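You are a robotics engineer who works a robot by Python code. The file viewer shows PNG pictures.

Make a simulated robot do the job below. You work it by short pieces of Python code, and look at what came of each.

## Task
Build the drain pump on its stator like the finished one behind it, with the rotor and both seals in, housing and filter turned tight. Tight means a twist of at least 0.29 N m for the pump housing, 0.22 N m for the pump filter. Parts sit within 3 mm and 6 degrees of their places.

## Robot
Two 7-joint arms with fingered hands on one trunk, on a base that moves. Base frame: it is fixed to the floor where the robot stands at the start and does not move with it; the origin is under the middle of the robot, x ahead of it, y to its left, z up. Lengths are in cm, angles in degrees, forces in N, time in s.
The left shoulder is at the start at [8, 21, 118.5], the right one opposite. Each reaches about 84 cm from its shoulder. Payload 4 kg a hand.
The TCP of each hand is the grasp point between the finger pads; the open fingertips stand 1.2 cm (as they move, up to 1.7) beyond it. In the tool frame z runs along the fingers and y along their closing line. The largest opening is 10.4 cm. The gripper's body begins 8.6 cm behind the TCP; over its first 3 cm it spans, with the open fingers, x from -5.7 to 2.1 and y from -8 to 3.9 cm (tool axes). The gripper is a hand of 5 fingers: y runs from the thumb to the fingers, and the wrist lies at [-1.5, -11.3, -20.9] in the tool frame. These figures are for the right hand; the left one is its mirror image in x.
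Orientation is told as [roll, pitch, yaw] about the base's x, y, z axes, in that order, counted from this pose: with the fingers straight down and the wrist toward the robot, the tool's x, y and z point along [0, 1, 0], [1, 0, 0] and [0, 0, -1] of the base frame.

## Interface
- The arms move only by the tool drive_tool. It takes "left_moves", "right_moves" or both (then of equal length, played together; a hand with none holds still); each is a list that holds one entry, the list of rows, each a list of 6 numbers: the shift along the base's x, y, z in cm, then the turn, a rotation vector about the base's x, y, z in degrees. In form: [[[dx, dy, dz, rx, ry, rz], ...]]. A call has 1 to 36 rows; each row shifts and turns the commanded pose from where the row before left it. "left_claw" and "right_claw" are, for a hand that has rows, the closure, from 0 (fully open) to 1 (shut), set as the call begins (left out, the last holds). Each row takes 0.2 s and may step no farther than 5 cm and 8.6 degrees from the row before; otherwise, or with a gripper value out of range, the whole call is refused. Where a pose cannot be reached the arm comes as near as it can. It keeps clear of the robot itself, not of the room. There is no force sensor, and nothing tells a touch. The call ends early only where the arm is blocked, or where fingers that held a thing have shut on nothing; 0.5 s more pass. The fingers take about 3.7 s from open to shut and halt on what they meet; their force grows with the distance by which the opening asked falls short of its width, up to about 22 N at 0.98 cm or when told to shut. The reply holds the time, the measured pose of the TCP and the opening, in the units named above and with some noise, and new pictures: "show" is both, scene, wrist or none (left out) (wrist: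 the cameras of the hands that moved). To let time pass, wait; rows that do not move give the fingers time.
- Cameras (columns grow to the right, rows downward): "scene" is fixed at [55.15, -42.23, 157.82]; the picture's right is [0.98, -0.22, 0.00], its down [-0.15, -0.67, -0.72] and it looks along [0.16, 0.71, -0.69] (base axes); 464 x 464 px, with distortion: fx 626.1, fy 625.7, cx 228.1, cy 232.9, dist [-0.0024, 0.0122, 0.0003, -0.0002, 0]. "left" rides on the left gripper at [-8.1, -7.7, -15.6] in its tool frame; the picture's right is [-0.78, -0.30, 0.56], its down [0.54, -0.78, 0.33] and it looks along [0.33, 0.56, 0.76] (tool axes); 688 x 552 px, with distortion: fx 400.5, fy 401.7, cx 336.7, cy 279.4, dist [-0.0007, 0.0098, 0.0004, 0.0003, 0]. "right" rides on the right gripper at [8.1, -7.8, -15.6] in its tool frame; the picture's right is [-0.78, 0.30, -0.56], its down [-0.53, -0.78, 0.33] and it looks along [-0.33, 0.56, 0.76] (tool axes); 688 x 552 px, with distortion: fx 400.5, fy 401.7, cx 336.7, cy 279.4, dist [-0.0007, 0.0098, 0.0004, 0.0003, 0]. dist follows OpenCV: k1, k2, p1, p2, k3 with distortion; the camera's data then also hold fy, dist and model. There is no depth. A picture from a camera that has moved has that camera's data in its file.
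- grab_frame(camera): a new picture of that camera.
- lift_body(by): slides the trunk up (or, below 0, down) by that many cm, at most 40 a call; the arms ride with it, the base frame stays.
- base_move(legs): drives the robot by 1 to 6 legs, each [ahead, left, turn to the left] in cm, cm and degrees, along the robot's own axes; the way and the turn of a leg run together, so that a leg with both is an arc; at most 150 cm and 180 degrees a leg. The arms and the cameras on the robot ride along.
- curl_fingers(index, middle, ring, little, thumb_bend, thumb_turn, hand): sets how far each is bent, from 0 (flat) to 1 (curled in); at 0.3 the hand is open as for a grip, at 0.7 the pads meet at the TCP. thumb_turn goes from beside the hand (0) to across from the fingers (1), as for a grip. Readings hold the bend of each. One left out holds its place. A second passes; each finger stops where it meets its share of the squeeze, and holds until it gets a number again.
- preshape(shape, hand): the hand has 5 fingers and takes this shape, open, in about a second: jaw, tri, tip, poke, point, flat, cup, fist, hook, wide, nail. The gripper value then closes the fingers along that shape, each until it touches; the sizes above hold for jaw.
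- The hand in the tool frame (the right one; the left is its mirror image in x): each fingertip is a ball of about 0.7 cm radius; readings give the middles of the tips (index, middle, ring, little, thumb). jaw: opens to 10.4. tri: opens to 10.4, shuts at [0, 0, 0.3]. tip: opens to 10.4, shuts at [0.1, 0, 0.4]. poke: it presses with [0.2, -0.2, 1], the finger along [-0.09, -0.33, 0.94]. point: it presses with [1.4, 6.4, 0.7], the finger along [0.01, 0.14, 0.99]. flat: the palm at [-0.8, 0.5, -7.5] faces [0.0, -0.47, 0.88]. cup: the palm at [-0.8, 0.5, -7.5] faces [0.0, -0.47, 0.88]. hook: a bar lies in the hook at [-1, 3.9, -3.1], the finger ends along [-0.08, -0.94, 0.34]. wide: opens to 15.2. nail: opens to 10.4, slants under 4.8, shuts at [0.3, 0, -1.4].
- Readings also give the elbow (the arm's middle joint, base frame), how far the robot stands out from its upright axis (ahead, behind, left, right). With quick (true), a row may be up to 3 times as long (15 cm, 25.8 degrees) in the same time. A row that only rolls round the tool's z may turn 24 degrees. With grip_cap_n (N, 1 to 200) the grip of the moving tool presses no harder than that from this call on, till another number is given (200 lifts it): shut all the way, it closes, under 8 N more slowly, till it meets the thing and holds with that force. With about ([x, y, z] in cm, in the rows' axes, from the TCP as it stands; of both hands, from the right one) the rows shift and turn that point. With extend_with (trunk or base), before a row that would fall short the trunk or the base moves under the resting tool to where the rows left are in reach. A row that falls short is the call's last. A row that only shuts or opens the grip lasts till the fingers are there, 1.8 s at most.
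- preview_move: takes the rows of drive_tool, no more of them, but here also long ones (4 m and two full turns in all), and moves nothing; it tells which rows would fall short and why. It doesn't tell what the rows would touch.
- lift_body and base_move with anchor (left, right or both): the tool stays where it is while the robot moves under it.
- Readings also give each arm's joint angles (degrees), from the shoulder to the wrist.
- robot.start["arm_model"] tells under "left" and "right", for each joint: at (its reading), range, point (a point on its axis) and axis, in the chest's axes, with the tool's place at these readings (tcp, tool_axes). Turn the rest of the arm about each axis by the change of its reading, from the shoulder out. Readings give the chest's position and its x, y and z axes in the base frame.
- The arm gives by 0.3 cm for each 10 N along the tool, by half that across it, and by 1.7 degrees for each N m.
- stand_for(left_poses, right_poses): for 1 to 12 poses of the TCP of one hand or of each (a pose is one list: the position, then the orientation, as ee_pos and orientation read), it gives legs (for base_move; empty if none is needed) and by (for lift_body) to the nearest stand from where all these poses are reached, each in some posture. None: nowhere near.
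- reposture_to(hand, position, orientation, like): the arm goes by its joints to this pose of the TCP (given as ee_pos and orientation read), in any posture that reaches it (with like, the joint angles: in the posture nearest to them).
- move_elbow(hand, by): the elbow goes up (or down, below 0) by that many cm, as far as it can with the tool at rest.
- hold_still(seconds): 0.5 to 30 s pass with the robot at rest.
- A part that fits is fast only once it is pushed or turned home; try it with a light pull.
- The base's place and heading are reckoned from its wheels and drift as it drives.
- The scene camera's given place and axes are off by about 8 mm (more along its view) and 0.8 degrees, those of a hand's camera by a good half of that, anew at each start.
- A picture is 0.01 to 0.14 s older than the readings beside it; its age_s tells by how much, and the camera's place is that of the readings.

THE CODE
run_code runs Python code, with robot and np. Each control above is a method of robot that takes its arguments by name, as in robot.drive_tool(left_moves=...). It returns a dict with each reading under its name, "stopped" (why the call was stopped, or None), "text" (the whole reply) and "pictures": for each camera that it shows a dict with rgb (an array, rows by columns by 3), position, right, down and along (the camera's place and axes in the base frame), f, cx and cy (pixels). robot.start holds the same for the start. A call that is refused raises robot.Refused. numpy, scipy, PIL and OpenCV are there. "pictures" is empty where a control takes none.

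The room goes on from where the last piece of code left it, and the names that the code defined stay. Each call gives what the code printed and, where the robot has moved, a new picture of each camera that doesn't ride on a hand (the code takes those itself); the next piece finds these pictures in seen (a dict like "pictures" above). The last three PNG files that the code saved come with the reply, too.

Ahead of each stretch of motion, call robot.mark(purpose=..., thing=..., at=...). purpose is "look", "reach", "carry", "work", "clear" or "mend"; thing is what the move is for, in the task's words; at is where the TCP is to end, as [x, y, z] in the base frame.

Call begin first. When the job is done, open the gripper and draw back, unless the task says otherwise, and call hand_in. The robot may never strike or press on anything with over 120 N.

Request:
begin()

```text
The code runs in /workdir/runs/start0.
time_s: 0.0
left_ee_pos: [48.57, 31.65, 114.01]
left_orientation: [0.0, 0.1, 0.0]
left_gripper_width: 10.38
left_shape: jaw
left_bend: [0.3, 0.3, 0.3, 0.3, 0.3, 0.97]
left_fingertips: [[-0.49, 5.76, 0.33], [1.13, 5.9, 0.41], [2.94, 5.97, 0.0], [4.23, 5.66, -1.86], [0.01, -5.94, 0.19]]
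left_joint angles: [49.9, 75.2, -31.6, 100.3, 55.5, -115.4, 19.4]
left_elbow: [25.54, 43.57, 108.98]
right_ee_pos: [47.32, -13.56, 112.56]
right_orientation: [0.0, 0.1, 0.0]
right_gripper_width: 10.38
right_shape: jaw
right_bend: [0.3, 0.3, 0.3, 0.3, 0.3, 0.97]
right_fingertips: [[0.64, 5.73, 0.24], [-1.11, 5.94, 0.41], [-2.83, 5.95, -0.04], [-4.32, 5.68, -1.89], [-0.01, -5.83, 0.23]]
right_joint angles: [-46.2, 76.0, 38.2, 107.7, -57.0, -115.4, -32.8]
right_elbow: [26.75, 0.53, 109.88]
trunk travel left (down, up): [-56.0, 28.0]
robot x, y, heading: [-0.73, -0.08, 0.0]
stands out: [56.1, 27.0, 51.0, 30.0]
chest position: [0.3, 0.15, 118.49]
chest axes: [[1.0, 0.0, -0.0026], [0.0, 1.0, -0.0013], [0.0026, 0.0013, 1.0]]
at 0 s; pictures: scene
```

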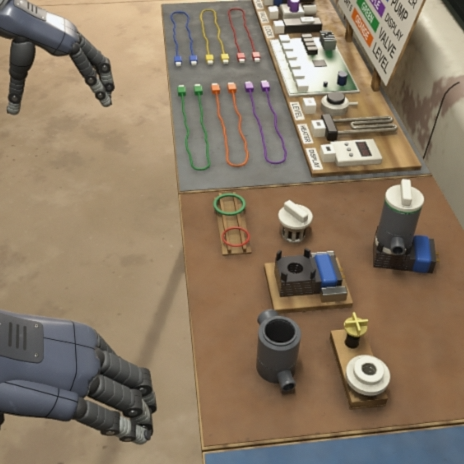

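```python
import cv2, json
from PIL import Image
print({k:(v if k not in('pictures','text') else '..') for k,v in robot.start.items()})
def save(p,name,scale=1,crop=None):
    im=p['rgb'] if isinstance(p,dict) else p
    if crop: im=im[crop[1]:crop[3],crop[0]:crop[2]]
    im=cv2.resize(np.ascontiguousarray(im),None,fx=scale,fy=scale,interpolation=cv2.INTER_CUBIC)
    Image.fromarray(im).save(name)
s0=robot.grab_frame(camera='scene');print(s0['text'], s0.keys())
S0=s0['pictures']['scene'];print({k:v for k,v in S0.items() if k!='rgb'})
L0=robot.grab_frame(camera='left')['pictures']['left'];R0=robot.grab_frame(camera='right')['pictures']['right']
save(S0,'s.png',4,(190,160,464,440));save(L0,'l.png');save(R0,'r.png')
```

```text
{'stopped': None, 'text': '..', 'time_s': 0.0, 'left_ee_pos': [48.57, 31.65, 114.01], 'left_orientation': [0.0, 0.1, 0.0], 'left_gripper_width': 10.38, 'left_shape': 'jaw', 'left_bend': [0.3, 0.3, 0.3, 0.3, 0.3, 0.97], 'left_fingertips': [[-0.49, 5.76, 0.33], [1.13, 5.9, 0.41], [2.94, 5.97, 0.0], [4.23, 5.66, -1.86], [0.01, -5.94, 0.19]], 'left_joint angles': [49.9, 75.2, -31.6, 100.3, 55.5, -115.4, 19.4], 'left_elbow': [25.54, 43.57, 108.98], 'right_ee_pos': [47.32, -13.56, 112.56], 'right_orientation': [0.0, 0.1, 0.0], 'right_gripper_width': 10.38, 'right_shape': 'jaw', 'right_bend': [0.3, 0.3, 0.3, 0.3, 0.3, 0.97], 'right_fingertips': [[0.64, 5.73, 0.24], [-1.11, 5.94, 0.41], [-2.83, 5.95, -0.04], [-4.32, 5.68, -1.89], [-0.01, -5.83, 0.23]], 'right_joint angles': [-46.2, 76.0, 38.2, 107.7, -57.0, -115.4, -32.8], 'right_elbow': [26.75, 0.53, 109.88], 'trunk travel left (down, up)': [-56.0, 28.0], 'robot x, y, heading': [-0.73, -0.08, 0.0], 'stands out': [56.1, 27.0, 51.0, 30.0], 'chest position': [0.3, 0.15, 118.49], 'chest axes': [[1.0, 0.0, -0.0026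], [0.0, 1.0, -0.0013], [0.0026, 0.0013, 1.0]], 'pictures': '..', 'arm_model': {'left': {'at': [49.87, 75.16, -31.59, 100.26, 55.5, -115.42, 19.37], 'range': [[-107.0, 107.0], [-66.0, 124.0], [-147.0, 147.0], [2.0, 147.0], [-164.0, 164.0], [-115.0, 115.0], [-172.0, 172.0]], 'point': [[7.67, 20.84, 7.06], [7.69, 20.85, 0.06], [13.3, 27.5, -2.23], [25.32, 43.37, -9.2], [27.93, 39.09, -0.77], [36.48, 32.96, 16.7], [40.72, 32.96, 11.12]], 'axis': [[-0.0026, -0.0013, 1.0], [0.7646, -0.6445, 0.0012], [-0.6236, -0.7394, 0.2536], [0.5661, -0.6509, -0.5058], [-0.4194, 0.3008, -0.8565], [-0.2642, -0.9431, -0.2018], [-0.6044, -0.0011, 0.7967]], 'slides': [False, False, False, False, False, False, False], 'tcp': [47.9, 31.49, -4.19], 'tool_axes': [[0.0, 1.0, 0.0014], [1.0, 0.0, 0.0032], [0.0032, 0.0014, -1.0]]}, 'right': {'at': [-46.22, 75.97, 38.19, 107.68, -57.04, -115.41, -32.77], 'range': [[-107.0, 107.0], [-66.0, 124.0], [-147.0, 147.0], [2.0, 147.0], [-164.0, 164.0], [-115.0, 115.0], [-172.0, 172.0]], 'point': [[7.67, -21.16, 7.0], [7.69, -21.15, 0.0], [13.74, -14.85, -2.16], [26.69, 0.45, -8.72], [28.38, -5.41, -1.04], [35.42, -15.41, 15.29], [39.65, -15.4, 9.71]], 'axis': [[0.0026, 0.0013, -1.0], [0.722, -0.6919, 0.001], [0.6719, 0.7008, -0.2398], [0.4653, -0.6513, -0.5995], [0.3451, -0.4902, 0.8004], [-0.4308, -0.8404, -0.3289], [0.6051, 0.0014, -0.7962]], 'slides': [False, False, False, False, False, False, False], 'tcp': [46.85, -13.88, -5.59], 'tool_axes': [[-0.0001, 1.0, 0.0017], [1.0, 0.0001, 0.0041], [0.0041, 0.0017, -1.0]]}}}
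taken dict_keys(['stopped', 'text', 'taken', 'pictures'])
{'position': array([ 55.15, -42.23, 157.82]), 'right': array([ 0.976 , -0.2176,  0.    ]), 'down': array([-0.15  , -0.6728, -0.7245]), 'along': array([ 0.1576,  0.7071, -0.6893]), 'f': 626.1, 'cx': 228.1, 'cy': 232.9, 'fy': 625.7, 'dist': array([-0.0024,  0.0122,  0.0003, -0.0002,  0.    ]), 'model': 'radial', 'age_s': 0.103}
at 0 s; pictures: s.png, l.png, r.png
```

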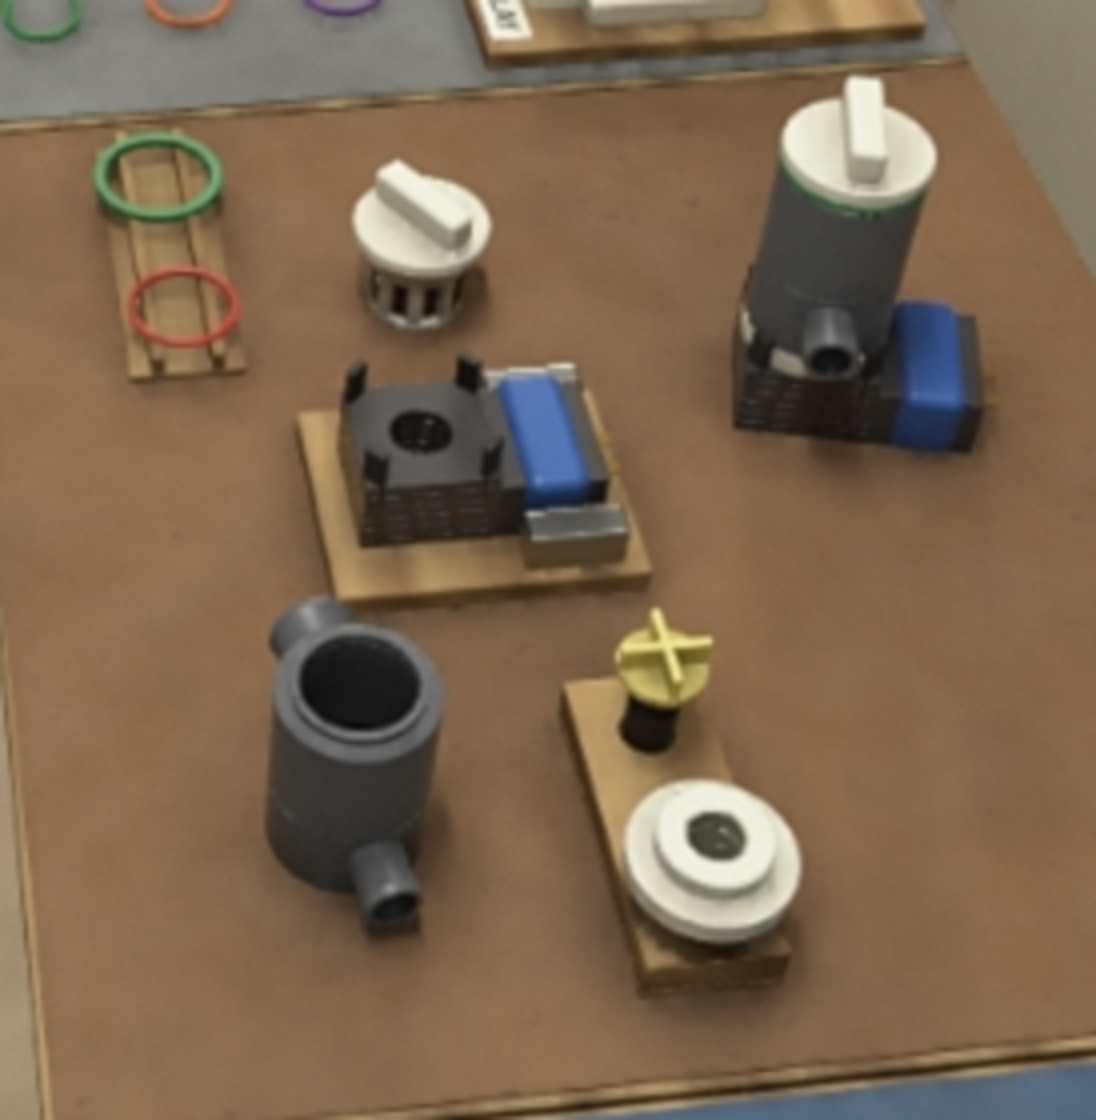

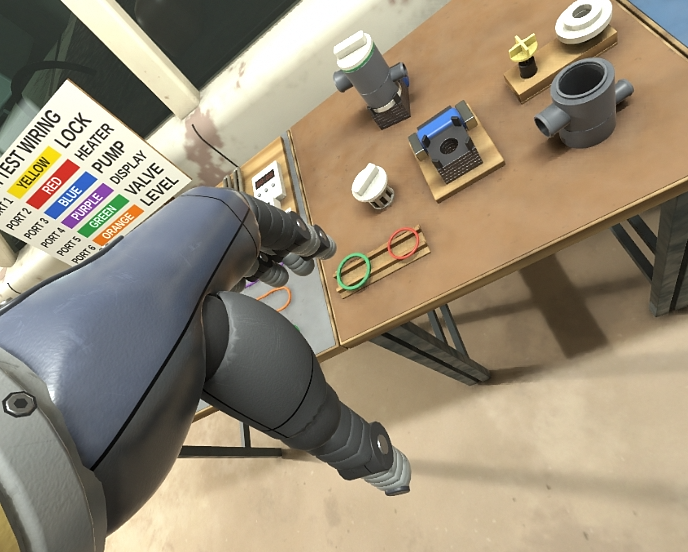

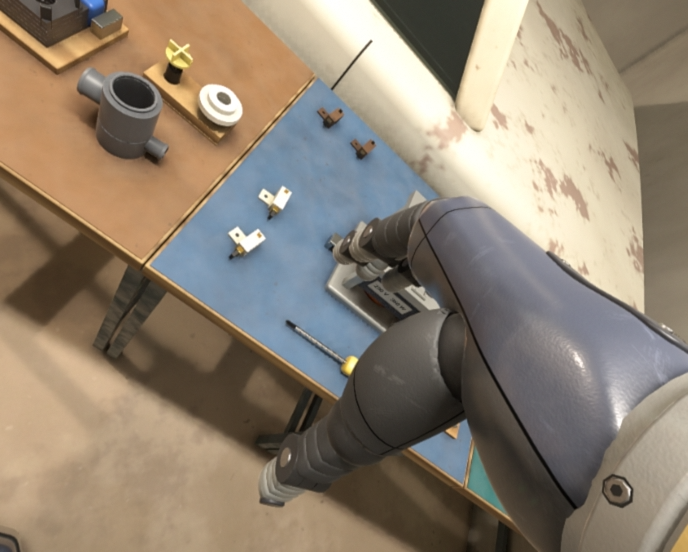

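```python
def avg(cam,n=8):
    ps=[robot.grab_frame(camera=cam)['pictures'][cam] for i in range(n)]
    p=dict(ps[-1]); p['rgb']=np.mean([q['rgb'].astype(float) for q in ps],0).round().astype(np.uint8)
    for k in('position','right','down','along'): p[k]=np.mean([q[k] for q in ps],0)
    return p
S0=avg('scene');L0=avg('left');R0=avg('right')
for p in (L0,R0): print({k:v for k,v in p.items() if k!='rgb'})
save(L0,'l1.png',6,(320,10,520,210));save(L0,'l2.png',6,(480,0,660,160));save(R0,'r.png',5,(0,0,260,180))
```

```text
{'position': array([ 40.71,  23.59, 129.51]), 'right': array([-0.2972, -0.7766, -0.5554]), 'down': array([-0.778 ,  0.5342, -0.3308]), 'along': array([ 0.5536,  0.3338, -0.763 ]), 'f': 400.5, 'cx': 336.7, 'cy': 279.4, 'fy': 401.7, 'dist': array([-0.0007,  0.0098,  0.0004,  0.0003,  0.    ]), 'model': 'radial', 'age_s': 0.025}
{'position': array([ 39.77,  -5.47, 128.18]), 'right': array([ 0.2968, -0.7766,  0.5558]), 'down': array([-0.7772, -0.5345, -0.3319]), 'along': array([ 0.5548, -0.3334, -0.7622]), 'f': 400.5, 'cx': 336.7, 'cy': 279.4, 'fy': 401.7, 'dist': array([-0.0007,  0.0098,  0.0004,  0.0003,  0.    ]), 'model': 'radial', 'age_s': 0.043}
at 0 s; pictures: l1.png, l2.png, r.png
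```

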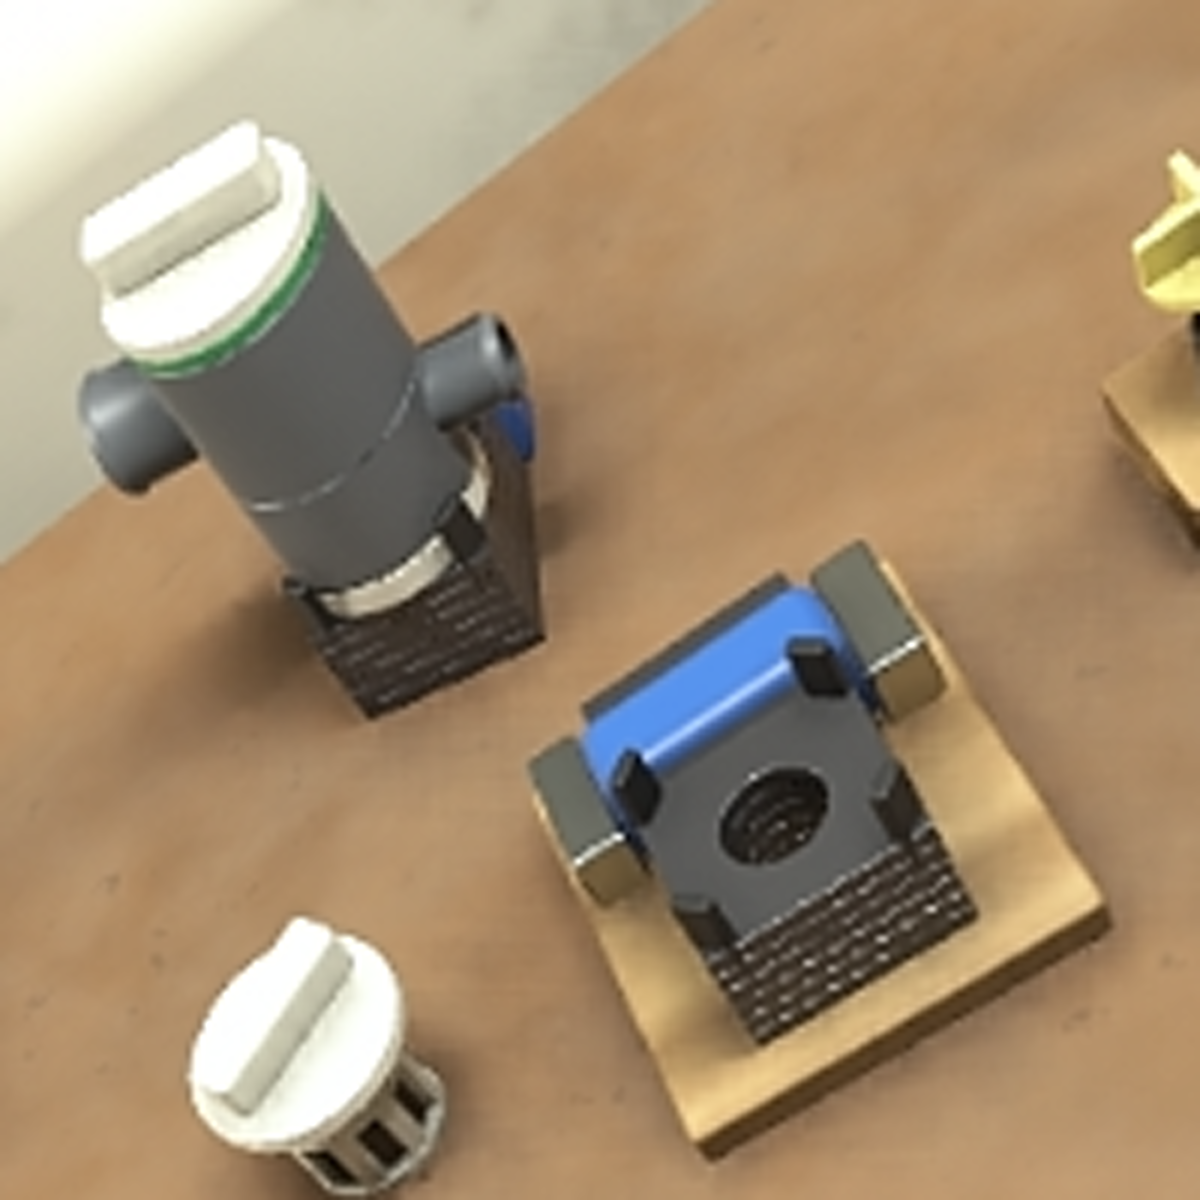

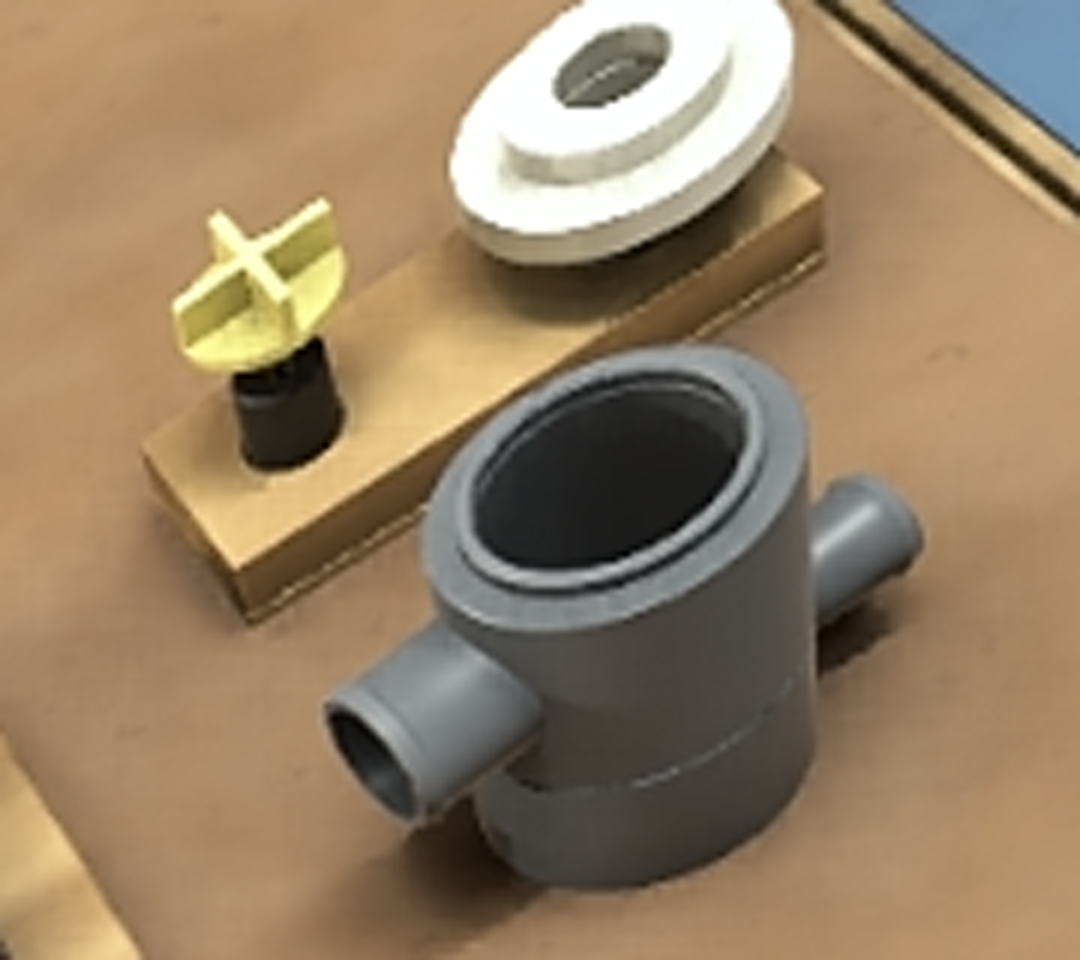

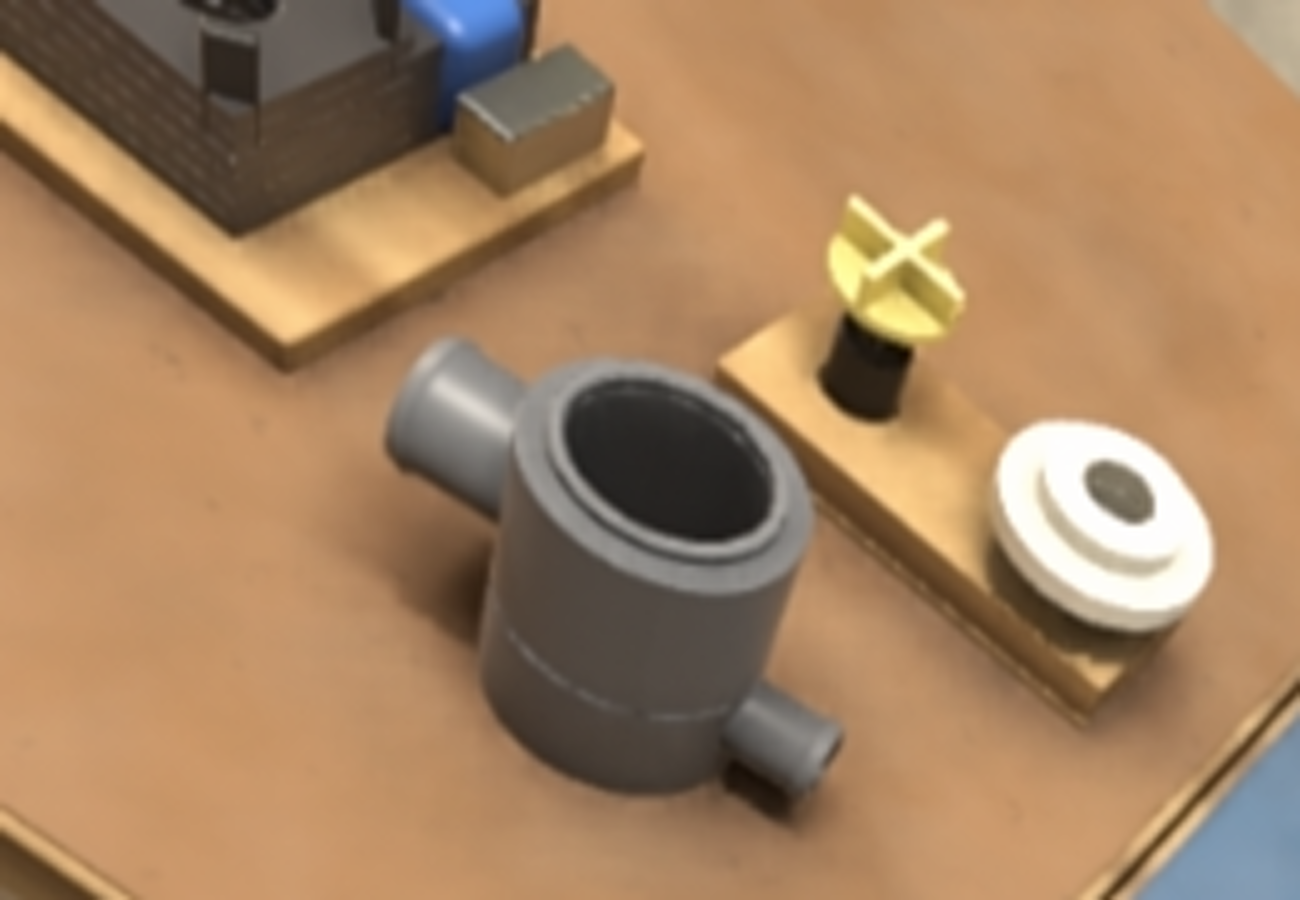

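```python
from scipy.spatial.transform import Rotation as Rot
from scipy.optimize import least_squares
def camR(p):
    M=np.array([p['right'],p['down'],p['along']]).T
    U,_,V=np.linalg.svd(M);return U@V
def Kof(p): return np.array([[p['f'],0,p['cx']],[0,p['fy'],p['cy']],[0,0,1.]])
def proj(p,X):
    X=np.atleast_2d(np.array(X,float)); c=(X-p['position'])@camR(p)
    return cv2.projectPoints(c.reshape(-1,1,3),np.zeros(3),np.zeros(3),Kof(p),np.array(p['dist'],float))[0].reshape(-1,2)
def ray(p,uv):
    n=cv2.undistortPoints(np.array(uv,float).reshape(1,1,2),Kof(p),np.array(p['dist'],float)).ravel()
    d=camR(p)@np.array([n[0],n[1],1]);return d/np.linalg.norm(d)
def atz(p,uv,z):
    d=ray(p,uv);return p['position']+d*(z-p['position'][2])/d[2]
def tri(obs):
    A=np.zeros((3,3));b=np.zeros(3)
    for p,uv in obs:
        d=ray(p,uv);M=np.eye(3)-np.outer(d,d);A+=M;b+=M@p['position']
    X=np.linalg.solve(A,b);return X,[np.round(proj(p,X)[0]-uv,1).tolist() for p,uv in obs]
def cp(x0,y0,s): return lambda x,y:np.array([x0+(x+.5)/s-.5,y0+(y+.5)/s-.5])
np.set_printoptions(precision=2,suppress=True)
save(S0,'s1.png',7,(205,180,365,320));save(S0,'s2.png',7,(245,295,405,420));save(L0,'l3.png',8,(320,160,450,310))
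```

```text
at 0 s; pictures: s1.png, s2.png, l3.png
```

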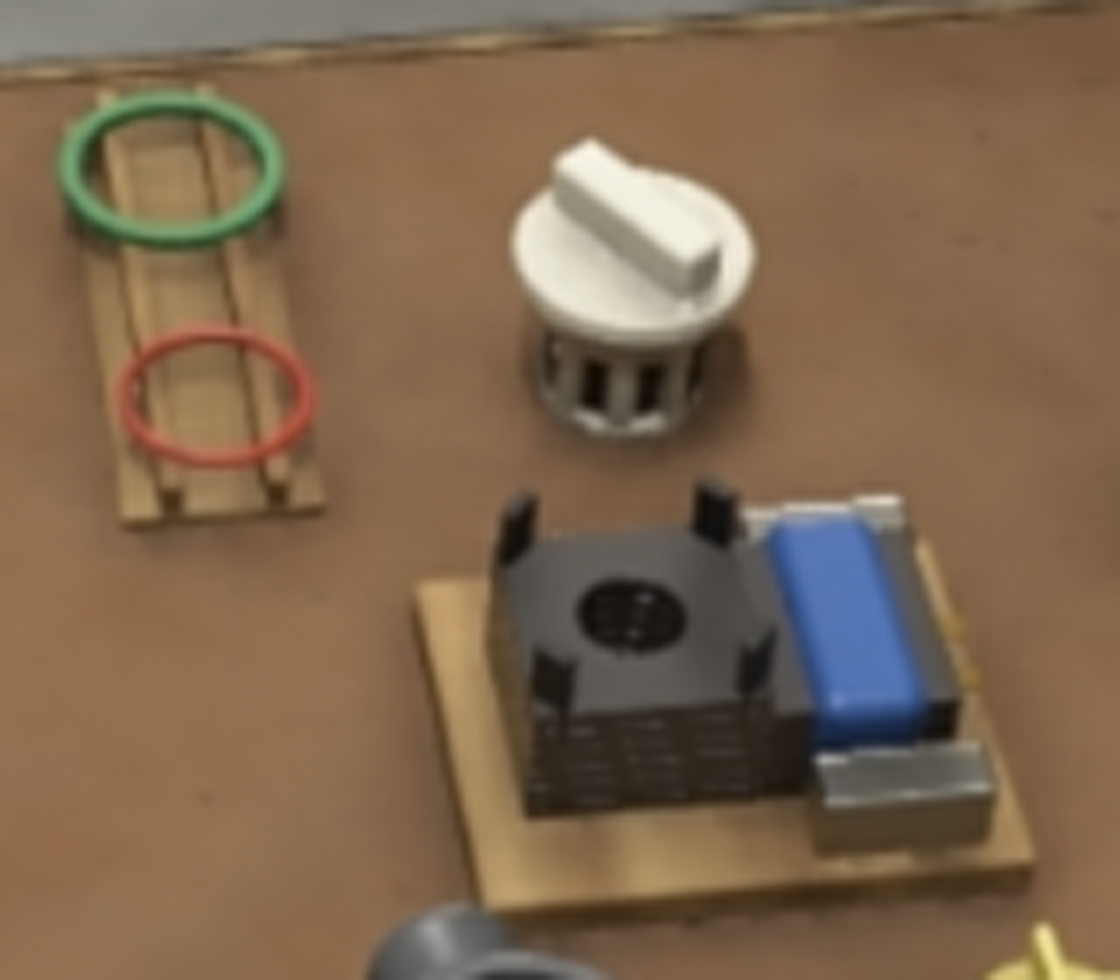

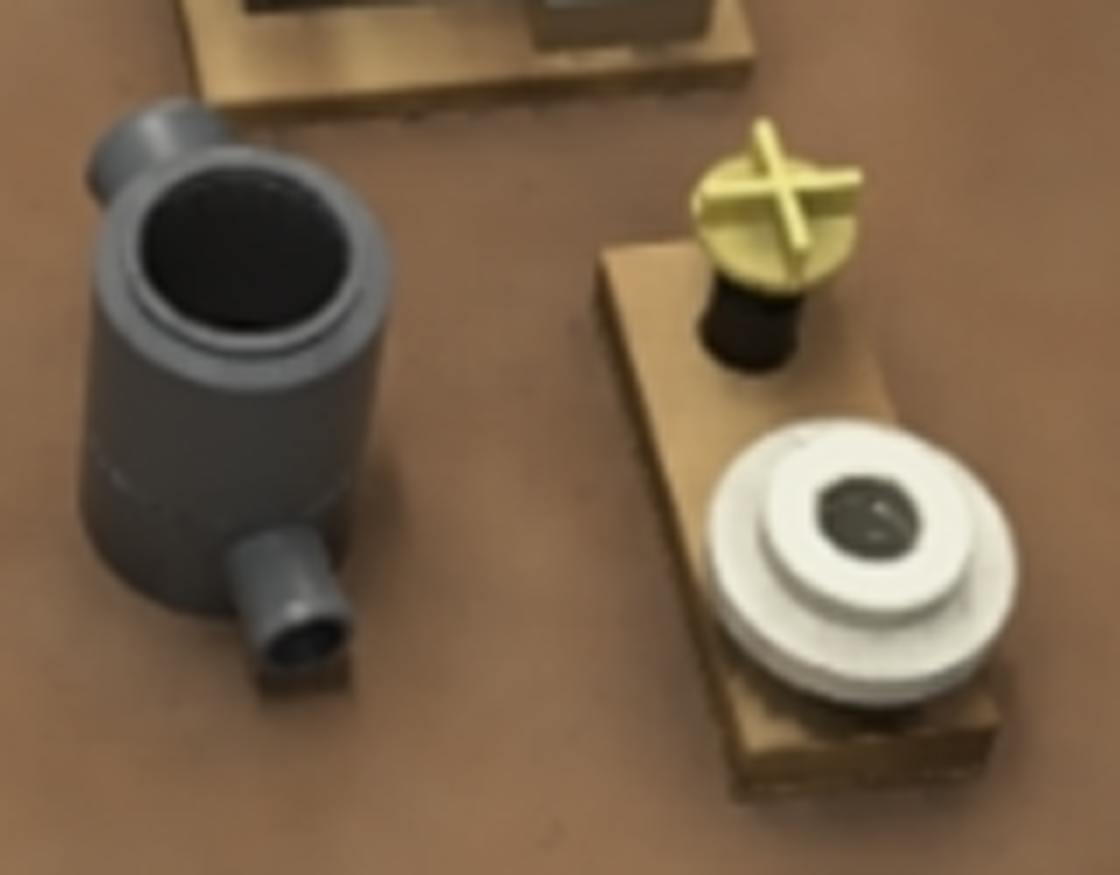

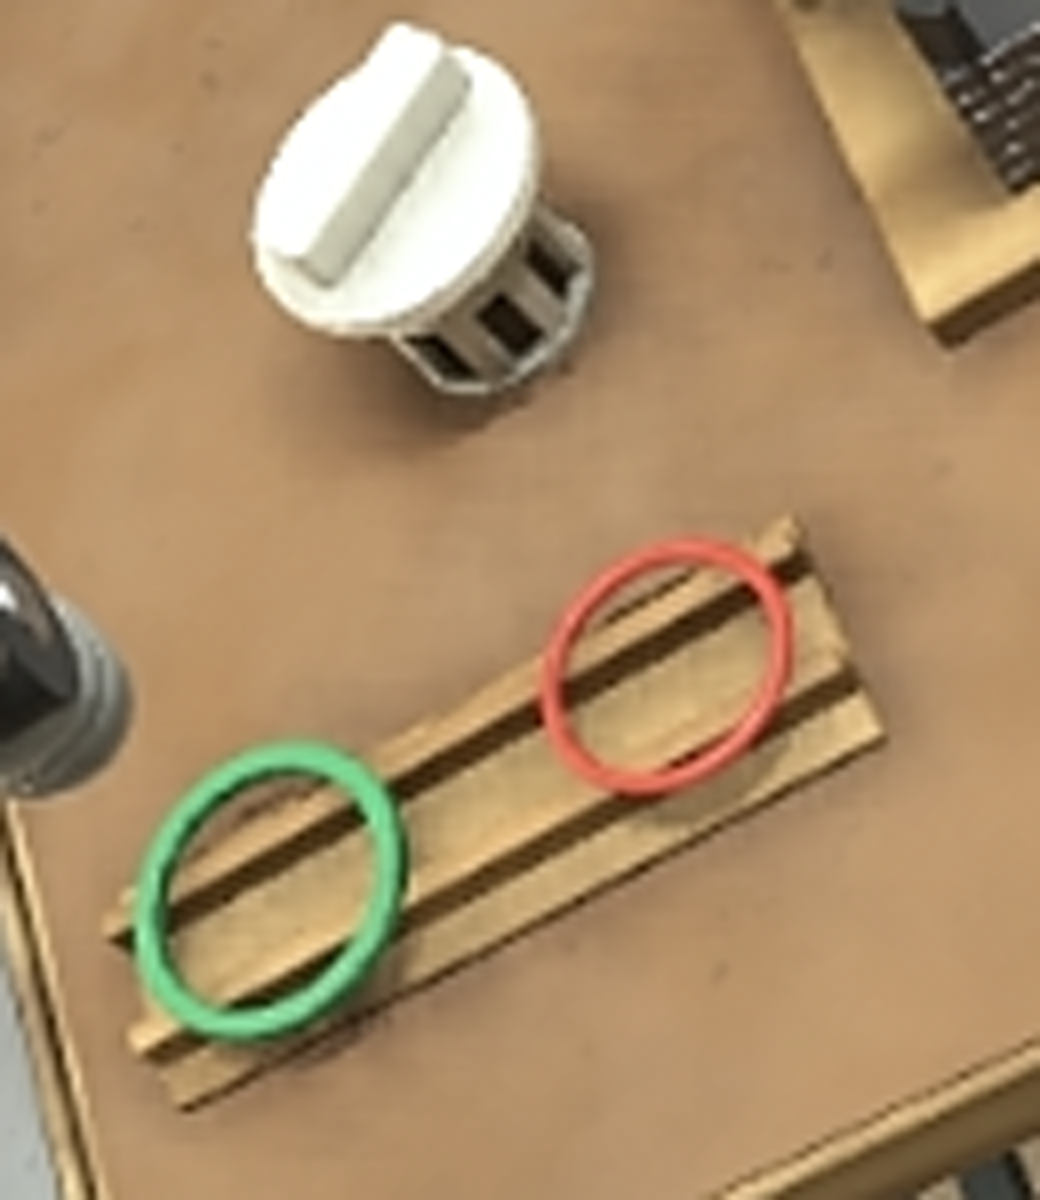

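```python
s1=cp(205,180,7);s2=cp(245,295,7);l1=cp(320,10,6);l2=cp(480,0,6);l3=cp(320,160,8);r1=cp(0,0,5);sa=cp(190,160,4)
F={
'rotor_top':dict(S=s2(782,187),L=l2(251,257),R=r1(906,250)),
'well_top':dict(S=s2(868,518),L=l2(612,66),R=r1(1119,491)),
'hous_top':dict(S=s2(245,249),L=l2(610,472),R=r1(668,460)),
'stator_hole':dict(S=s1(632,616),L=l1(774,817)),
'board_nr':dict(S=s1(487,908),L=l1(1107,900),R=r1(286,347)),
'board_fr':dict(S=s1(1035,860),R=r1(645,147)),
'board_nl':dict(S=s1(417,582),L=l1(697,1140)),
'stat_nr_bot':dict(S=s1(527,817),L=l1(977,914),R=r1(236,238)),
'rack_nl':dict(S=s2(601,252),L=l2(143,450),R=r1(719,364)),
'rack_nr':dict(S=s2(742,754),L=l2(823,190),R=r1(1100,692)),
'red':dict(S=s1(217,395),L=l3(668,668)),
'green':dict(S=s1(172,168),L=l3(271,891)),
'ringb_nr':dict(S=s1(122,519),L=l3(886,733)),
'fil_bar':dict(S=s1(638,203),L=l3(356,143)),
'fin_bar':dict(S=sa(866,117),L=l1(172,190)),
'clamp':dict(S=s1(826,803),L=l1(919,640),R=r1(510,139)),
}
F['rack_nl']=dict(S=s2(601,252),L=l2(236,571),R=r1(719,364))
C={'S':S0,'L':L0,'R':R0}
for k,v in F.items():
    X,e=tri([(C[c],uv) for c,uv in v.items()]);print(k,X,e, tri([(C[c],v[c]) for c in 'LR'])[0] if 'L' in v and 'R' in v else '')
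```

```text
rotor_top [84.01  7.43 88.91] [[-3.5, -0.9], [-4.6, 2.4], [6.4, 3.5]] [82.02  7.62 90.54]
well_top [83.34  0.56 87.57] [[-3.3, -1.1], [-5.2, 2.6], [5.4, 3.1]] [81.43  1.01 89.24]
hous_top [72.7   7.11 90.4 ] [[-3.9, -0.4], [-5.4, 2.4], [7.3, 2.4]] [71.31  7.26 91.76]
stator_hole [79.58 20.47 86.82] [[-1.0, 1.4], [-1.7, -1.0]] 
board_nr [74.89 16.3  83.28] [[-3.4, -0.3], [-3.4, 1.9], [7.9, 1.9]] [73.44 16.15 84.87]
board_fr [88.53 16.53 81.41] [[0.2, -1.5], [0.6, 2.1]] 
board_nl [76.16 25.68 83.34] [[-1.1, 1.4], [-1.8, -1.1]] 
stat_nr_bot [76.43 18.46 83.5 ] [[-3.2, -0.3], [-3.1, 1.8], [7.9, 2.2]] [74.95 18.24 85.07]
rack_nl [81.76 10.11 84.  ] [[-3.2, -0.7], [-3.9, 1.8], [6.0, 2.8]] [80.02 10.18 85.67]
rack_nr [80.58 -1.67 83.92] [[-2.8, -1.5], [-4.6, 2.7], [4.9, 2.6]] [78.92 -1.15 85.62]
red [72.91 32.43 83.75] [[-1.1, 1.4], [-1.8, -1.1]] 
green [73.68 40.76 83.87] [[-0.9, 1.3], [-1.7, -1.0]] 
ringb_nr [70.   29.89 82.68] [[-1.0, 1.1], [-1.6, -1.0]] 
fil_bar [83.18 32.11 88.24] [[-0.9, 1.6], [-1.9, -1.0]] 
fin_bar [97.36 23.42 96.99] [[-0.7, 1.7], [-1.8, -1.0]] 
clamp [82.45 16.08 85.22] [[-3.1, -0.7], [-3.2, 1.9], [7.1, 3.0]] [80.68 15.95 86.84]
at 0 s; pictures: none, as the robot has not moved
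```

```python
AM=robot.start['arm_model']
R0T=np.array([[0,1,0],[1,0,0],[0,0,-1.]]).T
def Rtool(o): return Rot.from_euler('xyz',o,degrees=True).as_matrix()@R0T
def ori(R): return Rot.from_matrix(R@R0T.T).as_euler('xyz',degrees=True)
def fk(h,q,pts=False):
    m=AM[h];R=np.eye(3);t=np.zeros(3);P=[]
    for i in range(7):
        a=np.array(m['axis'][i]);a=a/np.linalg.norm(a);p=np.array(m['point'][i])
        P.append(R@p+t)
        Ri=Rot.from_rotvec(a*np.radians(q[i]-m['at'][i])).as_matrix()
        t=t+R@(p-Ri@p);R=R@Ri
    out=(R@np.array(m['tcp'])+t,R@np.array(m['tool_axes']).T)
    return out+(P,) if pts else out
def ik(h,pos,R,q0):
    rg=np.array(AM[h]['range'])
    def f(q):
        p,Rr=fk(h,q);return np.r_[p-pos,np.degrees(Rot.from_matrix(Rr@R.T).as_rotvec())*.5,(q-q0)*.002]
    r=least_squares(f,np.clip(q0,rg[:,0]+3.1,rg[:,1]-3.1),bounds=(rg[:,0]+3,rg[:,1]-3),max_nfev=40)
    return r.x,np.linalg.norm(r.fun[:6])
import time
t0=time.time()
for bx in (22,28,33):
  for by in (0,10):
    for cz in (118.5,130):
        ch=np.array([bx+.3,by,cz]);tg=np.array([78.5,20.5,97])-ch
        q,e=ik('left',tg,Rtool([0,0,0]),np.array(AM['left']['at']));res=[]
        for sg in(1,-1):
            qq=q.copy();y=0
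            while abs(y)<180:
                q2,e2=ik('left',tg,Rtool([0,0,y+sg*15]),qq)
                if e2>.2:break
                y+=sg*15;qq=q2
            res.append(y)
        print(bx,by,cz,round(e,2),q.round(),res)
print(time.time()-t0)
print(atz(S0,(178,192),82),atz(S0,(201,448),82),atz(L0,(345,343),83),atz(R0,(143,266),83))
```

```text
22 0 118.5 0.0 [ 38.  55. -53.  96.  32. -91.  27.] [135, -135]
22 0 130 0.0 [ 42.  39. -60.  91.  21. -76.  23.] [150, -135]
22 10 118.5 0.0 [ 24.  58. -56.  93.  27. -94.  41.] [120, -135]
22 10 130 0.0 [ 27.  43. -63.  89.  16. -79.  40.] [135, -135]
28 0 118.5 0.0 [ 44.  49. -55. 110.  31. -98.  29.] [135, -180]
28 0 130 0.0 [ 53.  30. -66. 105.  16. -80.  21.] [180, -180]
28 10 118.5 0.0 [  28.   53.  -59.  107.   26. -101.   45.] [120, -180]
28 10 130 0.0 [ 35.  36. -70. 102.  11. -84.  42.] [165, -180]
33 0 118.5 0.0 [  50.   45.  -58.  121.   30. -103.   31.] [120, -180]
33 0 130 0.0 [ 54.  13. -57. 115.   7. -85.   8.] [180, -180]
33 10 118.5 0.0 [  30.   50.  -62.  118.   24. -108.   49.] [120, -180]
33 10 130 0.0 [ 45.  32. -81. 112.   8. -88.  45.] [180, -180]
5.7052977085113525
[65.7  48.54 82.  ] [60.31 -3.02 82.  ] [64.58 46.22 83.  ] [59.14 -2.81 83.  ]
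at 0 s; pictures: none, as the robot has not moved
```

```python
V=[]   # views
st=robot.start
def show(r):
    global st; st=r
    print('t',r['time_s'],'stopped',r['stopped'],'| L',r['left_ee_pos'],r['left_orientation'],'w',r['left_gripper_width'],'q',r['left_joint angles'])
def snap(tag,cams=('left','scene'),n=5):
    out={}
    for c in cams:
        p=avg(c,n);p['cam']=c;p['tag']=tag;p['st']={k:v for k,v in st.items() if k not in('pictures','text','arm_model')};V.append(p);out[c]=p
    return out
for p,c in((S0,'scene'),(L0,'left'),(R0,'right')):
    p['cam']=c;p['tag']='0';p['st']={k:v for k,v in st.items() if k not in('pictures','text','arm_model')};V.append(p)
robot.mark(purpose='reach',thing='rotor well (white part) of the drain pump',at=[75.5,31.6,124])
show(robot.lift_body(by=10))
v1=snap('1',('left','right','scene'))
r=robot.base_move(legs=[[27,0,0]]);show(r);print(r['text'])
v2=snap('2',('left','right','scene'))
save(v1['left'],'a.png');save(v2['left'],'b.png');save(v2['right'],'c.png')
```

```text
t 1.8 stopped None | L [48.49, 31.85, 123.85] [0.0, 0.2, 0.0] w 10.38 q [49.9, 75.2, -31.7, 100.2, 55.6, -115.4, 19.5]
t 4.6 stopped None | L [75.06, 31.62, 124.0] [0.0, 0.2, -0.1] w 10.38 q [49.9, 75.3, -31.6, 100.2, 55.7, -115.5, 19.5]
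time_s: 4.6
left_ee_pos: [75.06, 31.62, 124.0]
left_orientation: [0.0, 0.2, -0.1]
left_gripper_width: 10.38
left_shape: jaw
left_bend: [0.3, 0.3, 0.3, 0.3, 0.3, 0.97]
left_fingertips: [[-0.49, 5.76, 0.33], [1.13, 5.9, 0.41], [2.94, 5.97, 0.0], [4.23, 5.66, -1.86], [0.01, -5.94, 0.19]]
left_joint angles: [49.9, 75.3, -31.6, 100.2, 55.7, -115.5, 19.5]
left_elbow: [52.19, 43.61, 118.9]
right_ee_pos: [74.02, -13.6, 122.66]
right_orientation: [0.0, 0.2, -0.1]
right_gripper_width: 10.38
right_shape: jaw
right_bend: [0.3, 0.3, 0.3, 0.3, 0.3, 0.97]
right_fingertips: [[0.64, 5.73, 0.24], [-1.11, 5.94, 0.41], [-2.83, 5.95, -0.04], [-4.32, 5.68, -1.89], [-0.01, -5.83, 0.23]]
right_joint angles: [-46.2, 76.1, 38.1, 107.6, -57.2, -115.5, -32.8]
right_elbow: [53.6, 0.41, 119.52]
trunk travel left (down, up): [-65.9, 18.1]
robot x, y, heading: [26.55, -0.17, -0.2]
stands out: [56.1, 27.0, 51.0, 30.0]
chest position: [26.8, 0.07, 128.42]
chest axes: [[1.0, -0.0016, -0.0029], [0.0016, 1.0, -0.0013], [0.0029, 0.0013, 1.0]]
at 5 s; pictures: scene, a.png, b.png, c.png
```

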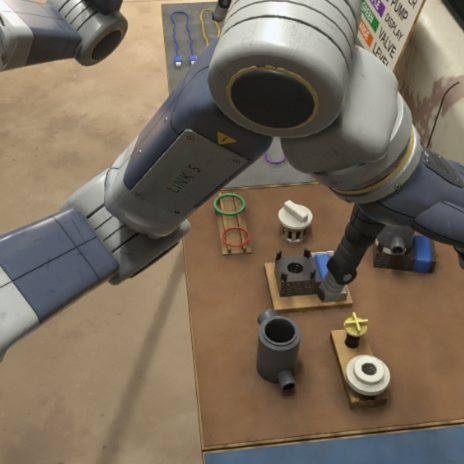

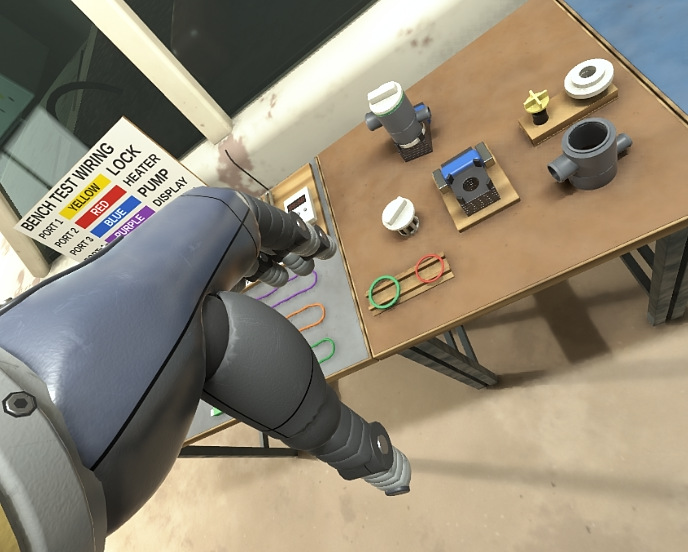

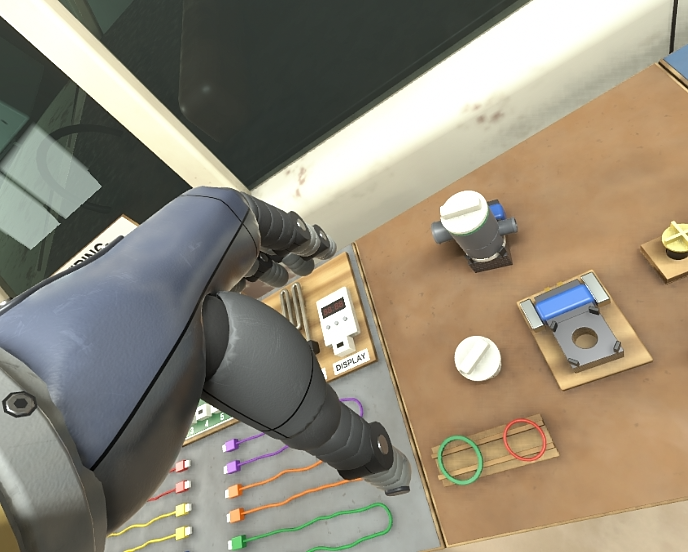

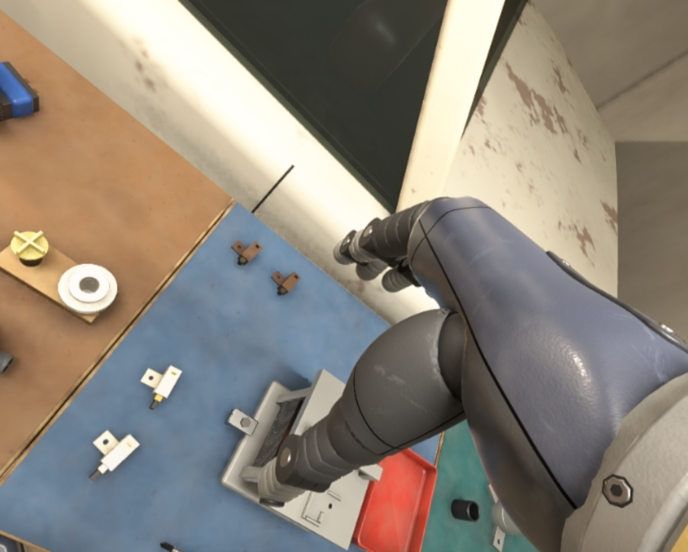

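```python
print([robot.grab_frame(camera='left')['pictures']['left']['position'] for i in range(3)])
def fkbase(s,h='left'):
    p,R=fk(h,s[h+'_joint angles']);A=np.array(s['chest axes']).T
    return np.array(s['chest position'])+A@p,A@R
for v in V:
    if v['cam']=='left':
        s=v['st'];p,R=fkbase(s);Rt=Rtool(s['left_orientation'])
        print(p,ori(R),s['left_ee_pos'],Rt.T@(v['position']-s['left_ee_pos']),np.round((Rt.T@camR(v)).T.ravel(),4).tolist())
cmd={h:[np.array(st[h+'_ee_pos']),Rtool(st[h+'_orientation'])] for h in('left','right')}
def path(h,wps,n=None,v=3.5,w=7.0,ease=True):
    """wps: list of (pos, ori or None); returns rows along a rounded polyline"""
    P=[cmd[h][0]];Rs=[cmd[h][1]]
    for p,o in wps:
        P.append(np.array(p,float));Rs.append(Rs[-1] if o is None else (o if np.ndim(o)==2 else Rtool(o)))
    rv=[Rot.from_matrix(Rs[i+1]@Rs[i].T).as_rotvec() for i in range(len(wps))]
    c=np.array([max(np.linalg.norm(P[i+1]-P[i])/v,np.degrees(np.linalg.norm(rv[i]))/w,1e-6) for i in range(len(wps))])
    T=np.r_[0,np.cumsum(c)]
    if n is None:n=int(np.ceil(T[-1]))+(2 if ease else 0)
    wt=np.ones(n)
    if ease and n>=4: wt[[0,-1]]=.33;wt[[1,-2]]=.72
    elif ease and n==3: wt[[0,-1]]=.6
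    ss=np.cumsum(wt)/wt.sum()*T[-1]
    rows=[];pp,RR=P[0],Rs[0]
    for s in ss:
        i=min(np.searchsorted(T,s-1e-9)-1,len(wps)-1);i=max(i,0);a=(s-T[i])/c[i]
        p=P[i]+a*(P[i+1]-P[i]);R=Rot.from_rotvec(rv[i]*a).as_matrix()@Rs[i]
        rows.append(np.r_[p-pp,np.degrees(Rot.from_matrix(R@RR.T).as_rotvec())].tolist());pp,RR=p,R
    return rows
def apply(h,rows):
    for r_ in rows:
        cmd[h][0]=cmd[h][0]+np.array(r_[:3]);cmd[h][1]=Rot.from_rotvec(np.radians(r_[3:])).as_matrix()@cmd[h][1]
LOG=[]
def drive(L=None,Rr=None,**k):
    a={}
    if L is not None:a['left_moves']=[L]
    if Rr is not None:a['right_moves']=[Rr]
    r=robot.drive_tool(**a,**k)
    if L is not None:apply('left',L)
    if Rr is not None:apply('right',Rr)
    r['cmd']=[cmd['left'][0].copy(),cmd['left'][1].copy()]
    show(r);print('   cmd',cmd['left'][0],ori(cmd['left'][1]),'meas-cmd',np.array(r['left_ee_pos'])-cmd['left'][0],'fk-cmd',fkbase(r)[0]-cmd['left'][0],'\n   tips',r['left_fingertips'],r['left_bend'])
    LOG.append({k_:v_ for k_,v_ in r.items() if k_!='pictures'})
    return r
rr=path('right',[([60,-16,100],[0,-45,35])],n=14)
ll=path('left',[([77,18,106],[0,0,-6])],n=14)
print(robot.preview_move(left_moves=[ll],right_moves=[rr])['text'])
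```

```text
[array([ 67.22,  23.58, 139.3 ]), array([ 67.22,  23.58, 139.3 ]), array([ 67.22,  23.58, 139.3 ])]
[ 48.19  31.64 114.16] [ 0.04 -0.1   0.03] [48.57, 31.65, 114.01] [ -8.06  -7.89 -15.49] [-0.7767, -0.2962, 0.5559, 0.5342, -0.7774, 0.3321, 0.3338, 0.5549, 0.762]
[ 48.36  31.68 124.04] [-0.06  0.08  0.05] [48.49, 31.85, 123.85] [ -8.2   -7.87 -15.57] [-0.7767, -0.296, 0.556, 0.5341, -0.7774, 0.3322, 0.3339, 0.555, 0.7619]
[ 74.7   31.46 124.1 ] [-0.06  0.07 -0.09] [75.06, 31.62, 124.0] [ -8.05  -7.88 -15.27] [-0.776, -0.2979, 0.5559, 0.5363, -0.7756, 0.3329, 0.332, 0.5565, 0.7617]
right hand would fall short: row 13, 14 (row 13: joint 3, 6 at its end (1 is at the shoulder); short by 1.7 cm and 3.0 degrees; another posture of the arm reaches the last pose; with extend_with the robot looks for a place from which the rows are in reach)
left fingertips at the last pose, as now bent (base frame): [[82.6, 16.7, 105.7], [82.9, 18.3, 105.6], [83.1, 20.0, 106.0], [83.0, 21.5, 107.9], [71.0, 18.5, 105.8]]
right fingertips at the last pose, as now bent (base frame): [[63.0, -13.3, 103.9], [64.1, -14.6, 103.9], [64.8, -16.1, 104.2], [64.4, -18.2, 105.4], [56.5, -18.5, 95.7]]
at 5 s; pictures: scene
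```

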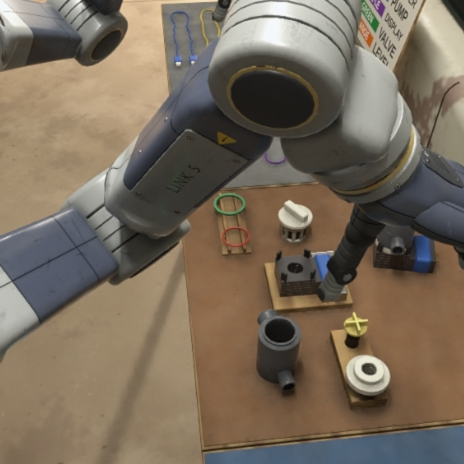

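```python
ch=np.array(st['chest position'])
for q0 in ([20,10,0,110,0,0,0],[40,20,-30,120,0,-50,0],[0,10,0,120,-30,-70,0],[-10,20,20,130,-40,-80,-20]):
    q,e=ik('right',np.array([60,-16,100])-ch,Rtool([0,-45,35]),np.array(q0,float))
    print(q.round(),e,fk('right',q,True)[2][3]+ch,fk('right',q,True)[2][5]+ch)
    qs=np.array(st['right_joint angles'])
    print('   ',[ (fk('right',qs+(q-qs)*a)[0]+ch).round().tolist() for a in (.25,.5,.75)])
def fakecam(h,pos,o):
    R=Rtool(o);s=1 if h=='right' else -1
    p=dict(R0 if h=='right' else L0);Rt=Rtool(robot.start[h+'_orientation']);M=R@Rt.T@camR(p)
    p['position']=np.array(pos)+R@np.array([8.1*s,-7.75,-15.6]);p['right'],p['down'],p['along']=M.T;return p
print(proj(fakecam('right',[60,-16,100],[0,-45,35]),[[78.5,20.5,87],[78.5,20.5,102],[71.5,7,91],[71.5,7,83],[82,1,89],[72,33,84]]))
print(proj(fakecam('left',[77,18,106],[0,0,-6]),[[78.5,20.5,87],[71.5,7,91],[82,1,89],[82,7,90],[96,23,95]]))
print(proj(fakecam('left',[75,13,106],[0,0,-6]),[[78.5,20.5,87],[71.5,7,91],[82,1,89],[82,7,90],[96,23,95]]))
```

```text
[ 22. -35.  15. 124.  90. -70. -87.] 0.002933014716663893 [ 17.29 -13.52 104.95] [ 42.17 -30.32 106.78]
    [[79.0, -20.0, 114.0], [76.0, -22.0, 103.0], [67.0, -19.0, 97.0]]
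[ 52. -33.  -1. 124.  81. -86. -89.] 0.002575035157809989 [ 23.46  -6.9  104.32] [ 42.17 -30.32 106.78]
    [[78.0, -24.0, 114.0], [73.0, -29.0, 102.0], [64.0, -25.0, 94.0]]
[ 32. -34.  10. 124.  87. -76. -87.] 0.0030586744404941762 [ 19.22 -11.01 104.56] [ 42.17 -30.32 106.78]
    [[79.0, -21.0, 114.0], [75.0, -25.0, 103.0], [66.0, -21.0, 96.0]]
[ 20. -35.  16. 124.  91. -69. -87.] 0.006754773637066209 [ 16.99 -13.98 105.03] [ 42.17 -30.32 106.78]
    [[79.0, -20.0, 114.0], [76.0, -22.0, 103.0], [68.0, -19.0, 97.0]]
[[ 89.76 213.14]
 [157.19 106.65]
 [129.94 246.36]
 [ 85.65 313.21]
 [224.62 303.36]
 [-40.92 158.42]]
[[431.13 397.33]
 [648.28 374.54]
 [606.75 214.39]
 [533.96 259.64]
 [289.95 244.79]]
[[377.04 406.77]
 [550.51 389.77]
 [530.61 239.54]
 [465.66 280.63]
 [250.59 262.32]]
at 5 s; pictures: none, as the robot has not moved
```

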